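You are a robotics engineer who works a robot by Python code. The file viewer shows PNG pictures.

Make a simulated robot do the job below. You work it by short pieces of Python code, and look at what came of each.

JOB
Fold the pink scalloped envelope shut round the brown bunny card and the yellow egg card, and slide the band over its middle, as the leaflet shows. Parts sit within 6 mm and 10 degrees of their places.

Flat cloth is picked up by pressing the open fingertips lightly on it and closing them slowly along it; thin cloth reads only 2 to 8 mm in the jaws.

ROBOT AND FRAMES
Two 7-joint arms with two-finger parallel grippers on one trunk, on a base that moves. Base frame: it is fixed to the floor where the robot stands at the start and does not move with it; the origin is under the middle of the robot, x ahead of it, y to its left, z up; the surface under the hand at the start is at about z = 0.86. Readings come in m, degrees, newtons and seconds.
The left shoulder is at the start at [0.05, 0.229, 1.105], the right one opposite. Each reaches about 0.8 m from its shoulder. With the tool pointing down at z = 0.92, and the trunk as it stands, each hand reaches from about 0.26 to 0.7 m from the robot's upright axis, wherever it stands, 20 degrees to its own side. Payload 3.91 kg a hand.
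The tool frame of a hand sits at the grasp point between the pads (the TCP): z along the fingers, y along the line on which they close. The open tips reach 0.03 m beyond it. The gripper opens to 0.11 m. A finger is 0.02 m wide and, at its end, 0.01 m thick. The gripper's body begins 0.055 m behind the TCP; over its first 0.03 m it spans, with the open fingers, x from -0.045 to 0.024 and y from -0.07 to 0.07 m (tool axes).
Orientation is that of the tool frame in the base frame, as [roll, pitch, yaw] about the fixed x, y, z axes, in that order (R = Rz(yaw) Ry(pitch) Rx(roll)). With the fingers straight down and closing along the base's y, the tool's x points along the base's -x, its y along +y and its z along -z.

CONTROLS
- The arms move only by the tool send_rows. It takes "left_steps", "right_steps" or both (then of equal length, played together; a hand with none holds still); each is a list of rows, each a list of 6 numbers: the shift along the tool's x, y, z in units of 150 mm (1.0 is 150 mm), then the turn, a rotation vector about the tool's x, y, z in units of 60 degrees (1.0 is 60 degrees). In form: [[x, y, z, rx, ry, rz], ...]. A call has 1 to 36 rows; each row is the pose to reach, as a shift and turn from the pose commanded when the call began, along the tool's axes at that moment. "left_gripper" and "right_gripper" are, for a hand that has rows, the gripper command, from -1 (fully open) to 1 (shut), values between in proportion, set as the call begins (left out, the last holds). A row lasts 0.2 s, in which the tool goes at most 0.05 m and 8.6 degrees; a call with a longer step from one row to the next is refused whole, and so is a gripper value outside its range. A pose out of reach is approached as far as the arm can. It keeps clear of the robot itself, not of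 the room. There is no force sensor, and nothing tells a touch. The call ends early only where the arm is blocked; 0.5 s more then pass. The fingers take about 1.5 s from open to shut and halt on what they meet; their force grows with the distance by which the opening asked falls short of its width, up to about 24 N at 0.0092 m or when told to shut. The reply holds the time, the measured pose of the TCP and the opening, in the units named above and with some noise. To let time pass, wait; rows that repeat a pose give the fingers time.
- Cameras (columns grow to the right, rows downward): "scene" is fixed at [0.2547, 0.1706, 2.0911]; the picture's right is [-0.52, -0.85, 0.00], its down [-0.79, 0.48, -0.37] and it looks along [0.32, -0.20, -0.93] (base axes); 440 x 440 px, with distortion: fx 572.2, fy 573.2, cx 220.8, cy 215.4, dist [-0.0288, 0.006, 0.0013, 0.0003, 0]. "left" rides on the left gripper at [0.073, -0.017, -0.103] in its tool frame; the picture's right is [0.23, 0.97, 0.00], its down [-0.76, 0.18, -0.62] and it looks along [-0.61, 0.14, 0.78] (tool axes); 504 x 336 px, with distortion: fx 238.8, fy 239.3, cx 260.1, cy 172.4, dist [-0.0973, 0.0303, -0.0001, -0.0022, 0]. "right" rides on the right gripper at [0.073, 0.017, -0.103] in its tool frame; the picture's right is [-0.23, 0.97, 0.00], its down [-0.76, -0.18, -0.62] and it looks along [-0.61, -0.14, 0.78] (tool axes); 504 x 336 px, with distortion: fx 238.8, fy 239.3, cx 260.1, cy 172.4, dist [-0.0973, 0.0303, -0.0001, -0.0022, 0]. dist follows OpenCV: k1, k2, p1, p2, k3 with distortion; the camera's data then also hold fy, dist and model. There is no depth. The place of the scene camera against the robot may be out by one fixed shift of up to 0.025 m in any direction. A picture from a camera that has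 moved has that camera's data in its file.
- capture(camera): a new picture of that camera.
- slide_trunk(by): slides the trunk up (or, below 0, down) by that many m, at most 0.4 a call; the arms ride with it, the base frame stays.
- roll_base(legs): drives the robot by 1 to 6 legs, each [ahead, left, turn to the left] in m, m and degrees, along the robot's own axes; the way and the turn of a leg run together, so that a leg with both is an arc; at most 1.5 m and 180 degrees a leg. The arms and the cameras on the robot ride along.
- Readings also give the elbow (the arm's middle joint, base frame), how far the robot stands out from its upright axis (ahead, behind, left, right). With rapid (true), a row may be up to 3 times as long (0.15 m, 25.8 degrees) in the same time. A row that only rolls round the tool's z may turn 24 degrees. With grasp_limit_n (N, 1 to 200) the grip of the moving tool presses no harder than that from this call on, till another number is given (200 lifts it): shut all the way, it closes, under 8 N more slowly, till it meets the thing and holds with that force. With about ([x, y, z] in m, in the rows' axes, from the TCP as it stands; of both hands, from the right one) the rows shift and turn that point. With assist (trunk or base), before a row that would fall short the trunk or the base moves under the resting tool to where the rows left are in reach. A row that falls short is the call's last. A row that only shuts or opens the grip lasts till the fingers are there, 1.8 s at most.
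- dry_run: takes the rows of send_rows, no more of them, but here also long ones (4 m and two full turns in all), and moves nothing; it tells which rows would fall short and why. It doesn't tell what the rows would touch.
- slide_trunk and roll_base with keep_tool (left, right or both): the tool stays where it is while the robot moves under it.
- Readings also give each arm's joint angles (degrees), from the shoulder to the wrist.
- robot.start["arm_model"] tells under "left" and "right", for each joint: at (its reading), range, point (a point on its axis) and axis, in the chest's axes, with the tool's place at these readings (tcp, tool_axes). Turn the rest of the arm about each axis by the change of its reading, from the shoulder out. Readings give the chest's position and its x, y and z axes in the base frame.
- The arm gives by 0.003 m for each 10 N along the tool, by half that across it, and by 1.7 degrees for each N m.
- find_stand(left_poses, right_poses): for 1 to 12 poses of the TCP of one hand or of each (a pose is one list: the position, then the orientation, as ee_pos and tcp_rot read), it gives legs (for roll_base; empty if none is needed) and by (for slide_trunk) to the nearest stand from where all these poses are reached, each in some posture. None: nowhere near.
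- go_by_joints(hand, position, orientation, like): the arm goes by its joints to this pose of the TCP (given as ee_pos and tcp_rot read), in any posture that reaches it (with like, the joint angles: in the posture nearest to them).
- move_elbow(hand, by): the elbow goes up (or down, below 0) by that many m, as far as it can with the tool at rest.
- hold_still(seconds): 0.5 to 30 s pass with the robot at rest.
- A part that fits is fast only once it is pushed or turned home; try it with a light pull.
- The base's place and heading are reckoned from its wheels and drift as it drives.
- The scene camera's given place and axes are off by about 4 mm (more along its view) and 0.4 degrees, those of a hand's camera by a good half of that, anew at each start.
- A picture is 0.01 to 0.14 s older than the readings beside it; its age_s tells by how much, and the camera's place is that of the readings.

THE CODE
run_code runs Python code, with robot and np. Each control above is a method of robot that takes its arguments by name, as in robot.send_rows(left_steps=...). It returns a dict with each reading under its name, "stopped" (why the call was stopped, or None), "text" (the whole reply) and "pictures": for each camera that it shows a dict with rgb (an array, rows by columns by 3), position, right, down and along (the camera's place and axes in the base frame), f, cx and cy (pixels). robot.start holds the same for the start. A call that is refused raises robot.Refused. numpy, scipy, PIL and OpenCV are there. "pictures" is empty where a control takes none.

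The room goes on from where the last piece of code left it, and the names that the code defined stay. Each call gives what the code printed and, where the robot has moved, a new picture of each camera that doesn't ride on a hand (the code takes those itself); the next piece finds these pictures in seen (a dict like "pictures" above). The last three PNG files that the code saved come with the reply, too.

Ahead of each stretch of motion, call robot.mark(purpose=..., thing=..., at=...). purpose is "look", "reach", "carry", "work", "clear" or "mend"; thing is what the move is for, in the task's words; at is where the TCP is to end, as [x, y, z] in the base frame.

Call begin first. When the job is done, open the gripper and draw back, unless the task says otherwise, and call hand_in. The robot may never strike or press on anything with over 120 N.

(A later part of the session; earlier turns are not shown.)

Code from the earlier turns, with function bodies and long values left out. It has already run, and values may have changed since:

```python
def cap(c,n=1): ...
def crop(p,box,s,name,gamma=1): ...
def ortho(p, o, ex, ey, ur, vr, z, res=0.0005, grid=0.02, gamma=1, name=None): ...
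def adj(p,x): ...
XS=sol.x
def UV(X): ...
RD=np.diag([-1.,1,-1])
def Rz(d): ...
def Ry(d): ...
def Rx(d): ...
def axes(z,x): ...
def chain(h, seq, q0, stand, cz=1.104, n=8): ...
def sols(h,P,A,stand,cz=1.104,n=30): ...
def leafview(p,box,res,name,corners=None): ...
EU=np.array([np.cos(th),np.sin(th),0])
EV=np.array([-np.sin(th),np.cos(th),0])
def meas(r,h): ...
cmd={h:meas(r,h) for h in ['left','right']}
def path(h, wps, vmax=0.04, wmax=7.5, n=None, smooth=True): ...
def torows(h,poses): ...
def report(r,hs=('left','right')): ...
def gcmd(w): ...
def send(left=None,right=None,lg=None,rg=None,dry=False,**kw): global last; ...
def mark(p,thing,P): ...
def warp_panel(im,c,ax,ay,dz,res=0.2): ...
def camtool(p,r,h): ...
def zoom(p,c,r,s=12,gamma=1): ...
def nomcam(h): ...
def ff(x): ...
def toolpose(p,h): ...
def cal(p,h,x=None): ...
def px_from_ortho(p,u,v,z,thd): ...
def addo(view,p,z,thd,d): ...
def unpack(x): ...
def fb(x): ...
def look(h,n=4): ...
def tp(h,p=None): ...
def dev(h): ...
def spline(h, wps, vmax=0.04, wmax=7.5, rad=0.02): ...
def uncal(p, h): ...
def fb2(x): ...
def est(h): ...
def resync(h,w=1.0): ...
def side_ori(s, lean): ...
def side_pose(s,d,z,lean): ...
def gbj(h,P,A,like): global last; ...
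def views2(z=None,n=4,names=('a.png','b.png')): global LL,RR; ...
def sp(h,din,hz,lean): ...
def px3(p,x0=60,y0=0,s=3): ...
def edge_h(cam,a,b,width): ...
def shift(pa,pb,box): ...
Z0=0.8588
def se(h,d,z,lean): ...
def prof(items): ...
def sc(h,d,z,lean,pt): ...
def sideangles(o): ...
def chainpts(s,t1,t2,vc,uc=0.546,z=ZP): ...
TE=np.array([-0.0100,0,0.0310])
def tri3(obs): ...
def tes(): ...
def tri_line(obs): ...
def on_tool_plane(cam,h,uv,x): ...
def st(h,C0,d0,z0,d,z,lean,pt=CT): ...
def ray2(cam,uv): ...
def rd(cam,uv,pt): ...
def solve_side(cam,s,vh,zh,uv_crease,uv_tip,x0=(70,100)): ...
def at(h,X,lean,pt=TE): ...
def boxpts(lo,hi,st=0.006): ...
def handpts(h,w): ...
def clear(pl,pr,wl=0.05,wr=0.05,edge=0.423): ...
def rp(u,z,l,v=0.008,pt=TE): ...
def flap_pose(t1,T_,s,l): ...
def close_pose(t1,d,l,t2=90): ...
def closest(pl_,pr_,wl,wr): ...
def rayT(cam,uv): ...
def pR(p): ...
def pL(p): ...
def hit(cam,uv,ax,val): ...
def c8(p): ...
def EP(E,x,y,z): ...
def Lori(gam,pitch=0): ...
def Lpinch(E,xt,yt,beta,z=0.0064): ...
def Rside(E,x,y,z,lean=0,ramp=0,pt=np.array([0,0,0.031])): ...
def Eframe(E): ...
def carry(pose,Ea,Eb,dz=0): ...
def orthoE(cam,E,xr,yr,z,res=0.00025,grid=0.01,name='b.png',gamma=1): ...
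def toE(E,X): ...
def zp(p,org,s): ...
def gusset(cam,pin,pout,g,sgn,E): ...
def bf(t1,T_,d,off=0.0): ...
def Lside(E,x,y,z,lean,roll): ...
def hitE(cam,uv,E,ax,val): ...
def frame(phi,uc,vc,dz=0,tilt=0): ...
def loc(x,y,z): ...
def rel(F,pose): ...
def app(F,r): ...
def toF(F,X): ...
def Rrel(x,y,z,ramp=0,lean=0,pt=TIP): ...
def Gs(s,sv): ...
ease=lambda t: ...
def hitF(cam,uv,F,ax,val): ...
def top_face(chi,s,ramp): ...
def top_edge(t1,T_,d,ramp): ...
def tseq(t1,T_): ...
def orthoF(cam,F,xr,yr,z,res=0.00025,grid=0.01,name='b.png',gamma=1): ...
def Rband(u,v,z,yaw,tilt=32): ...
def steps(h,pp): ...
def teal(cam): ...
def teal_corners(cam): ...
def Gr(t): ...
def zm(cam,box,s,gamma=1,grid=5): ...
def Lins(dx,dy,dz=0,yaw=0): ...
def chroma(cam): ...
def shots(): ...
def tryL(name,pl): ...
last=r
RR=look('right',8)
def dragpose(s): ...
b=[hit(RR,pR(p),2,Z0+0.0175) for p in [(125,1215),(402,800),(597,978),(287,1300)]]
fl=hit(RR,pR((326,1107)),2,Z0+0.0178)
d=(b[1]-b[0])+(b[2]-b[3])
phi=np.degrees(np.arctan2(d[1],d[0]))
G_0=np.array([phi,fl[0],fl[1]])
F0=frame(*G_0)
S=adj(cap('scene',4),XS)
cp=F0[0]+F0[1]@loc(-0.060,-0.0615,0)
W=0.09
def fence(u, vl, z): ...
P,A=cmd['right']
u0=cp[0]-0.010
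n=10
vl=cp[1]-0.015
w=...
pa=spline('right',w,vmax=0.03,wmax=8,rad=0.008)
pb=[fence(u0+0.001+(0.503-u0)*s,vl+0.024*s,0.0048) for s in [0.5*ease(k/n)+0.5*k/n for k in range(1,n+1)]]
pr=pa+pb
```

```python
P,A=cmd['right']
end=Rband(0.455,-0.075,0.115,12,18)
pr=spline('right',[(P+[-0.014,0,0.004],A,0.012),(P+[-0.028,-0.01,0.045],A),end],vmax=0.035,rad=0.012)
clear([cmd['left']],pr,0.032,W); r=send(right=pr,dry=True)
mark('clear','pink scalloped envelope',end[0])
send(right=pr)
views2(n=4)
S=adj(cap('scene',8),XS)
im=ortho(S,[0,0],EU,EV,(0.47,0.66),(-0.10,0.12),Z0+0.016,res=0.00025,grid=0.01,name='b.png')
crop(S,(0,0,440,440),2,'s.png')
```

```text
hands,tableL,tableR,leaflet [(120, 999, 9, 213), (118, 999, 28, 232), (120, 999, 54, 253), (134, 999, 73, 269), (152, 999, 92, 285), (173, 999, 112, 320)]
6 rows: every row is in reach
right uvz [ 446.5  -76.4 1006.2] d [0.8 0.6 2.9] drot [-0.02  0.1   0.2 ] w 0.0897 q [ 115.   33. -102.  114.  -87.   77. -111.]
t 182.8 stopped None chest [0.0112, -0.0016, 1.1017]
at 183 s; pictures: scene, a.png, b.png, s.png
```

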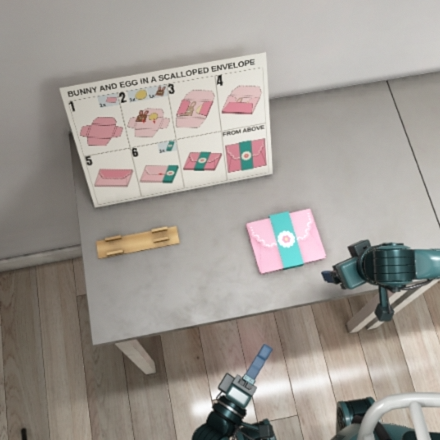

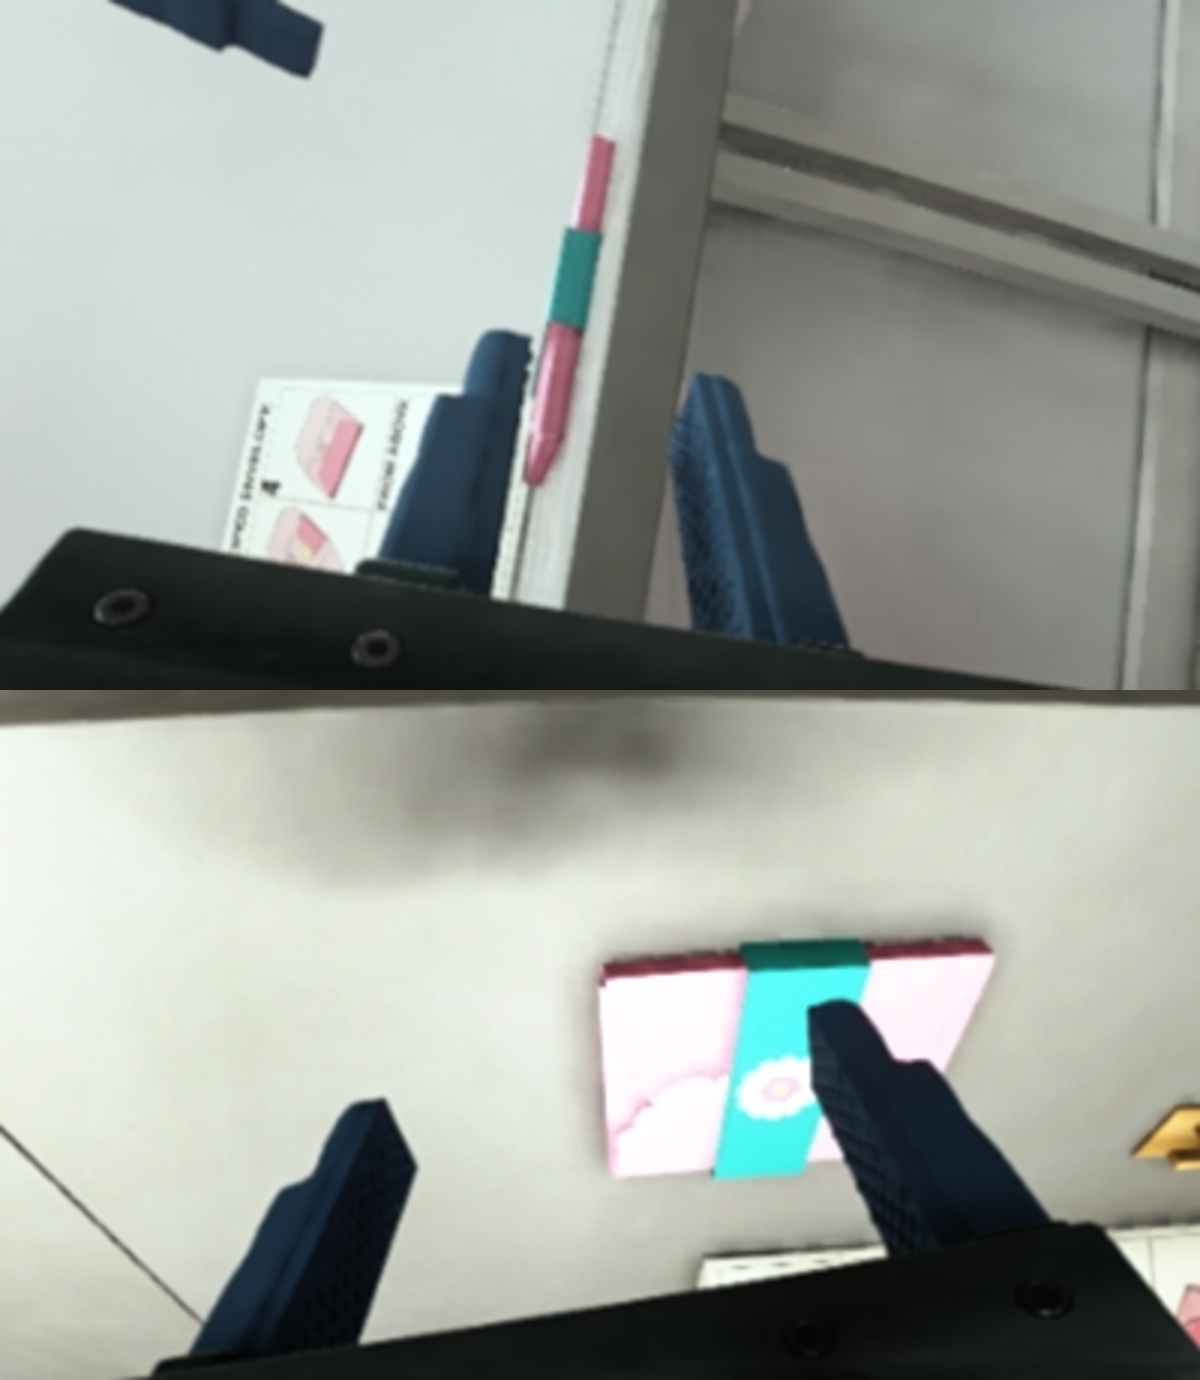

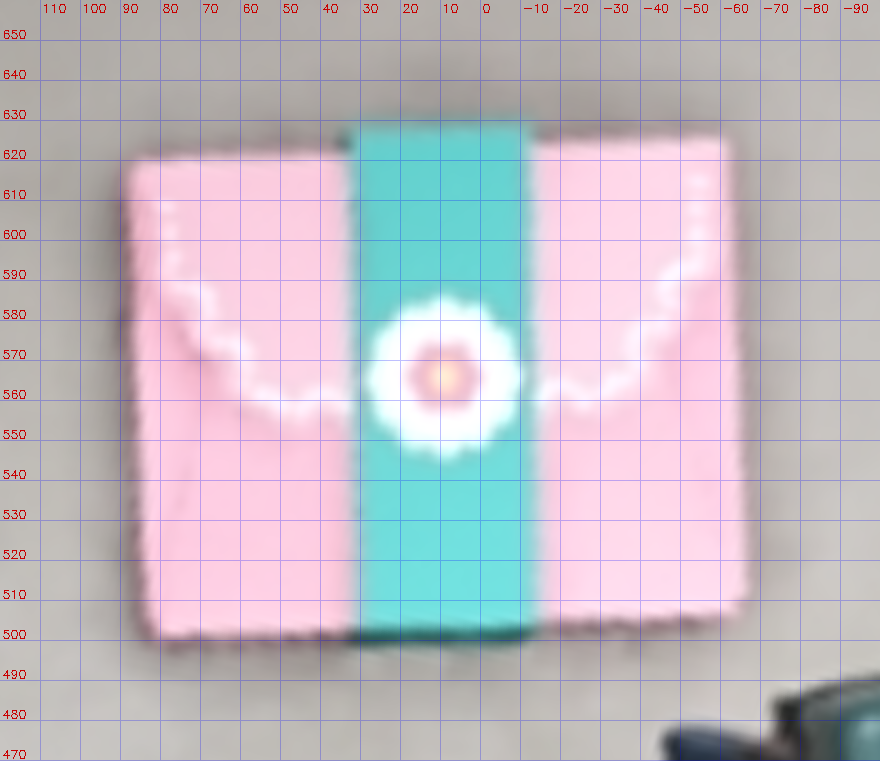

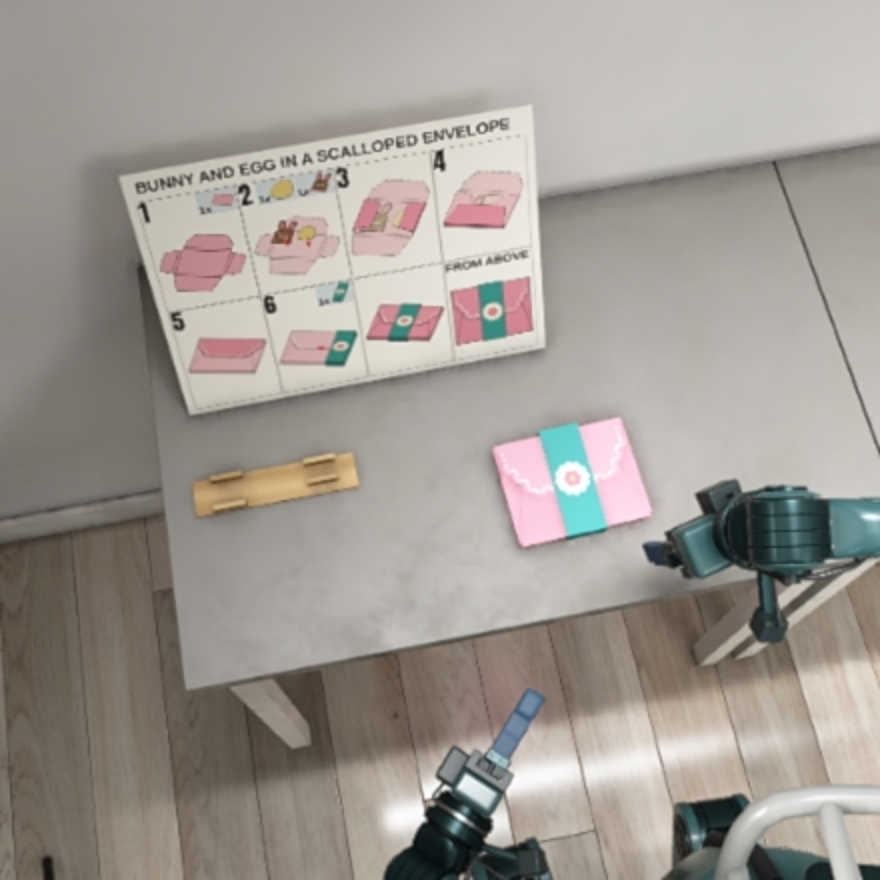

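```python
e=[hit(RR,pR(p),2,Z0+0.0140) for p in [(603,979),(993,952)]]
b=[hit(RR,pR(p),2,Z0+0.0175) for p in [(747,971),(870,962),(714,1180),(803,1174)]]
ef=hit(RR,pR((612,1176)),2,Z0+0.015)
ex=(e[0]-e[1])/np.linalg.norm(e[0]-e[1]); mid=(e[0]+e[1])/2
print('length',np.linalg.norm(e[0]-e[1])*1000,'yaw',np.degrees(np.arctan2(ex[0],-ex[1])))
print('band offset near, far',((b[0]+b[1])/2-mid)@ex*1000,((b[2]+b[3])/2-mid)@ex*1000,'far right corner',(ef-mid)@ex*1000)
print(last['left_grip_width'],last['right_grip_width'])
```

```text
length 145.95229901720654 yaw 2.531981139856606
band offset near, far -1.326995071164364 0.5279245144241161 far right corner 74.41557406264748
0.0322 0.0897
at 183 s; pictures: none, as the robot has not moved
```

Request:
hand_in()

```text
Handed in.
```

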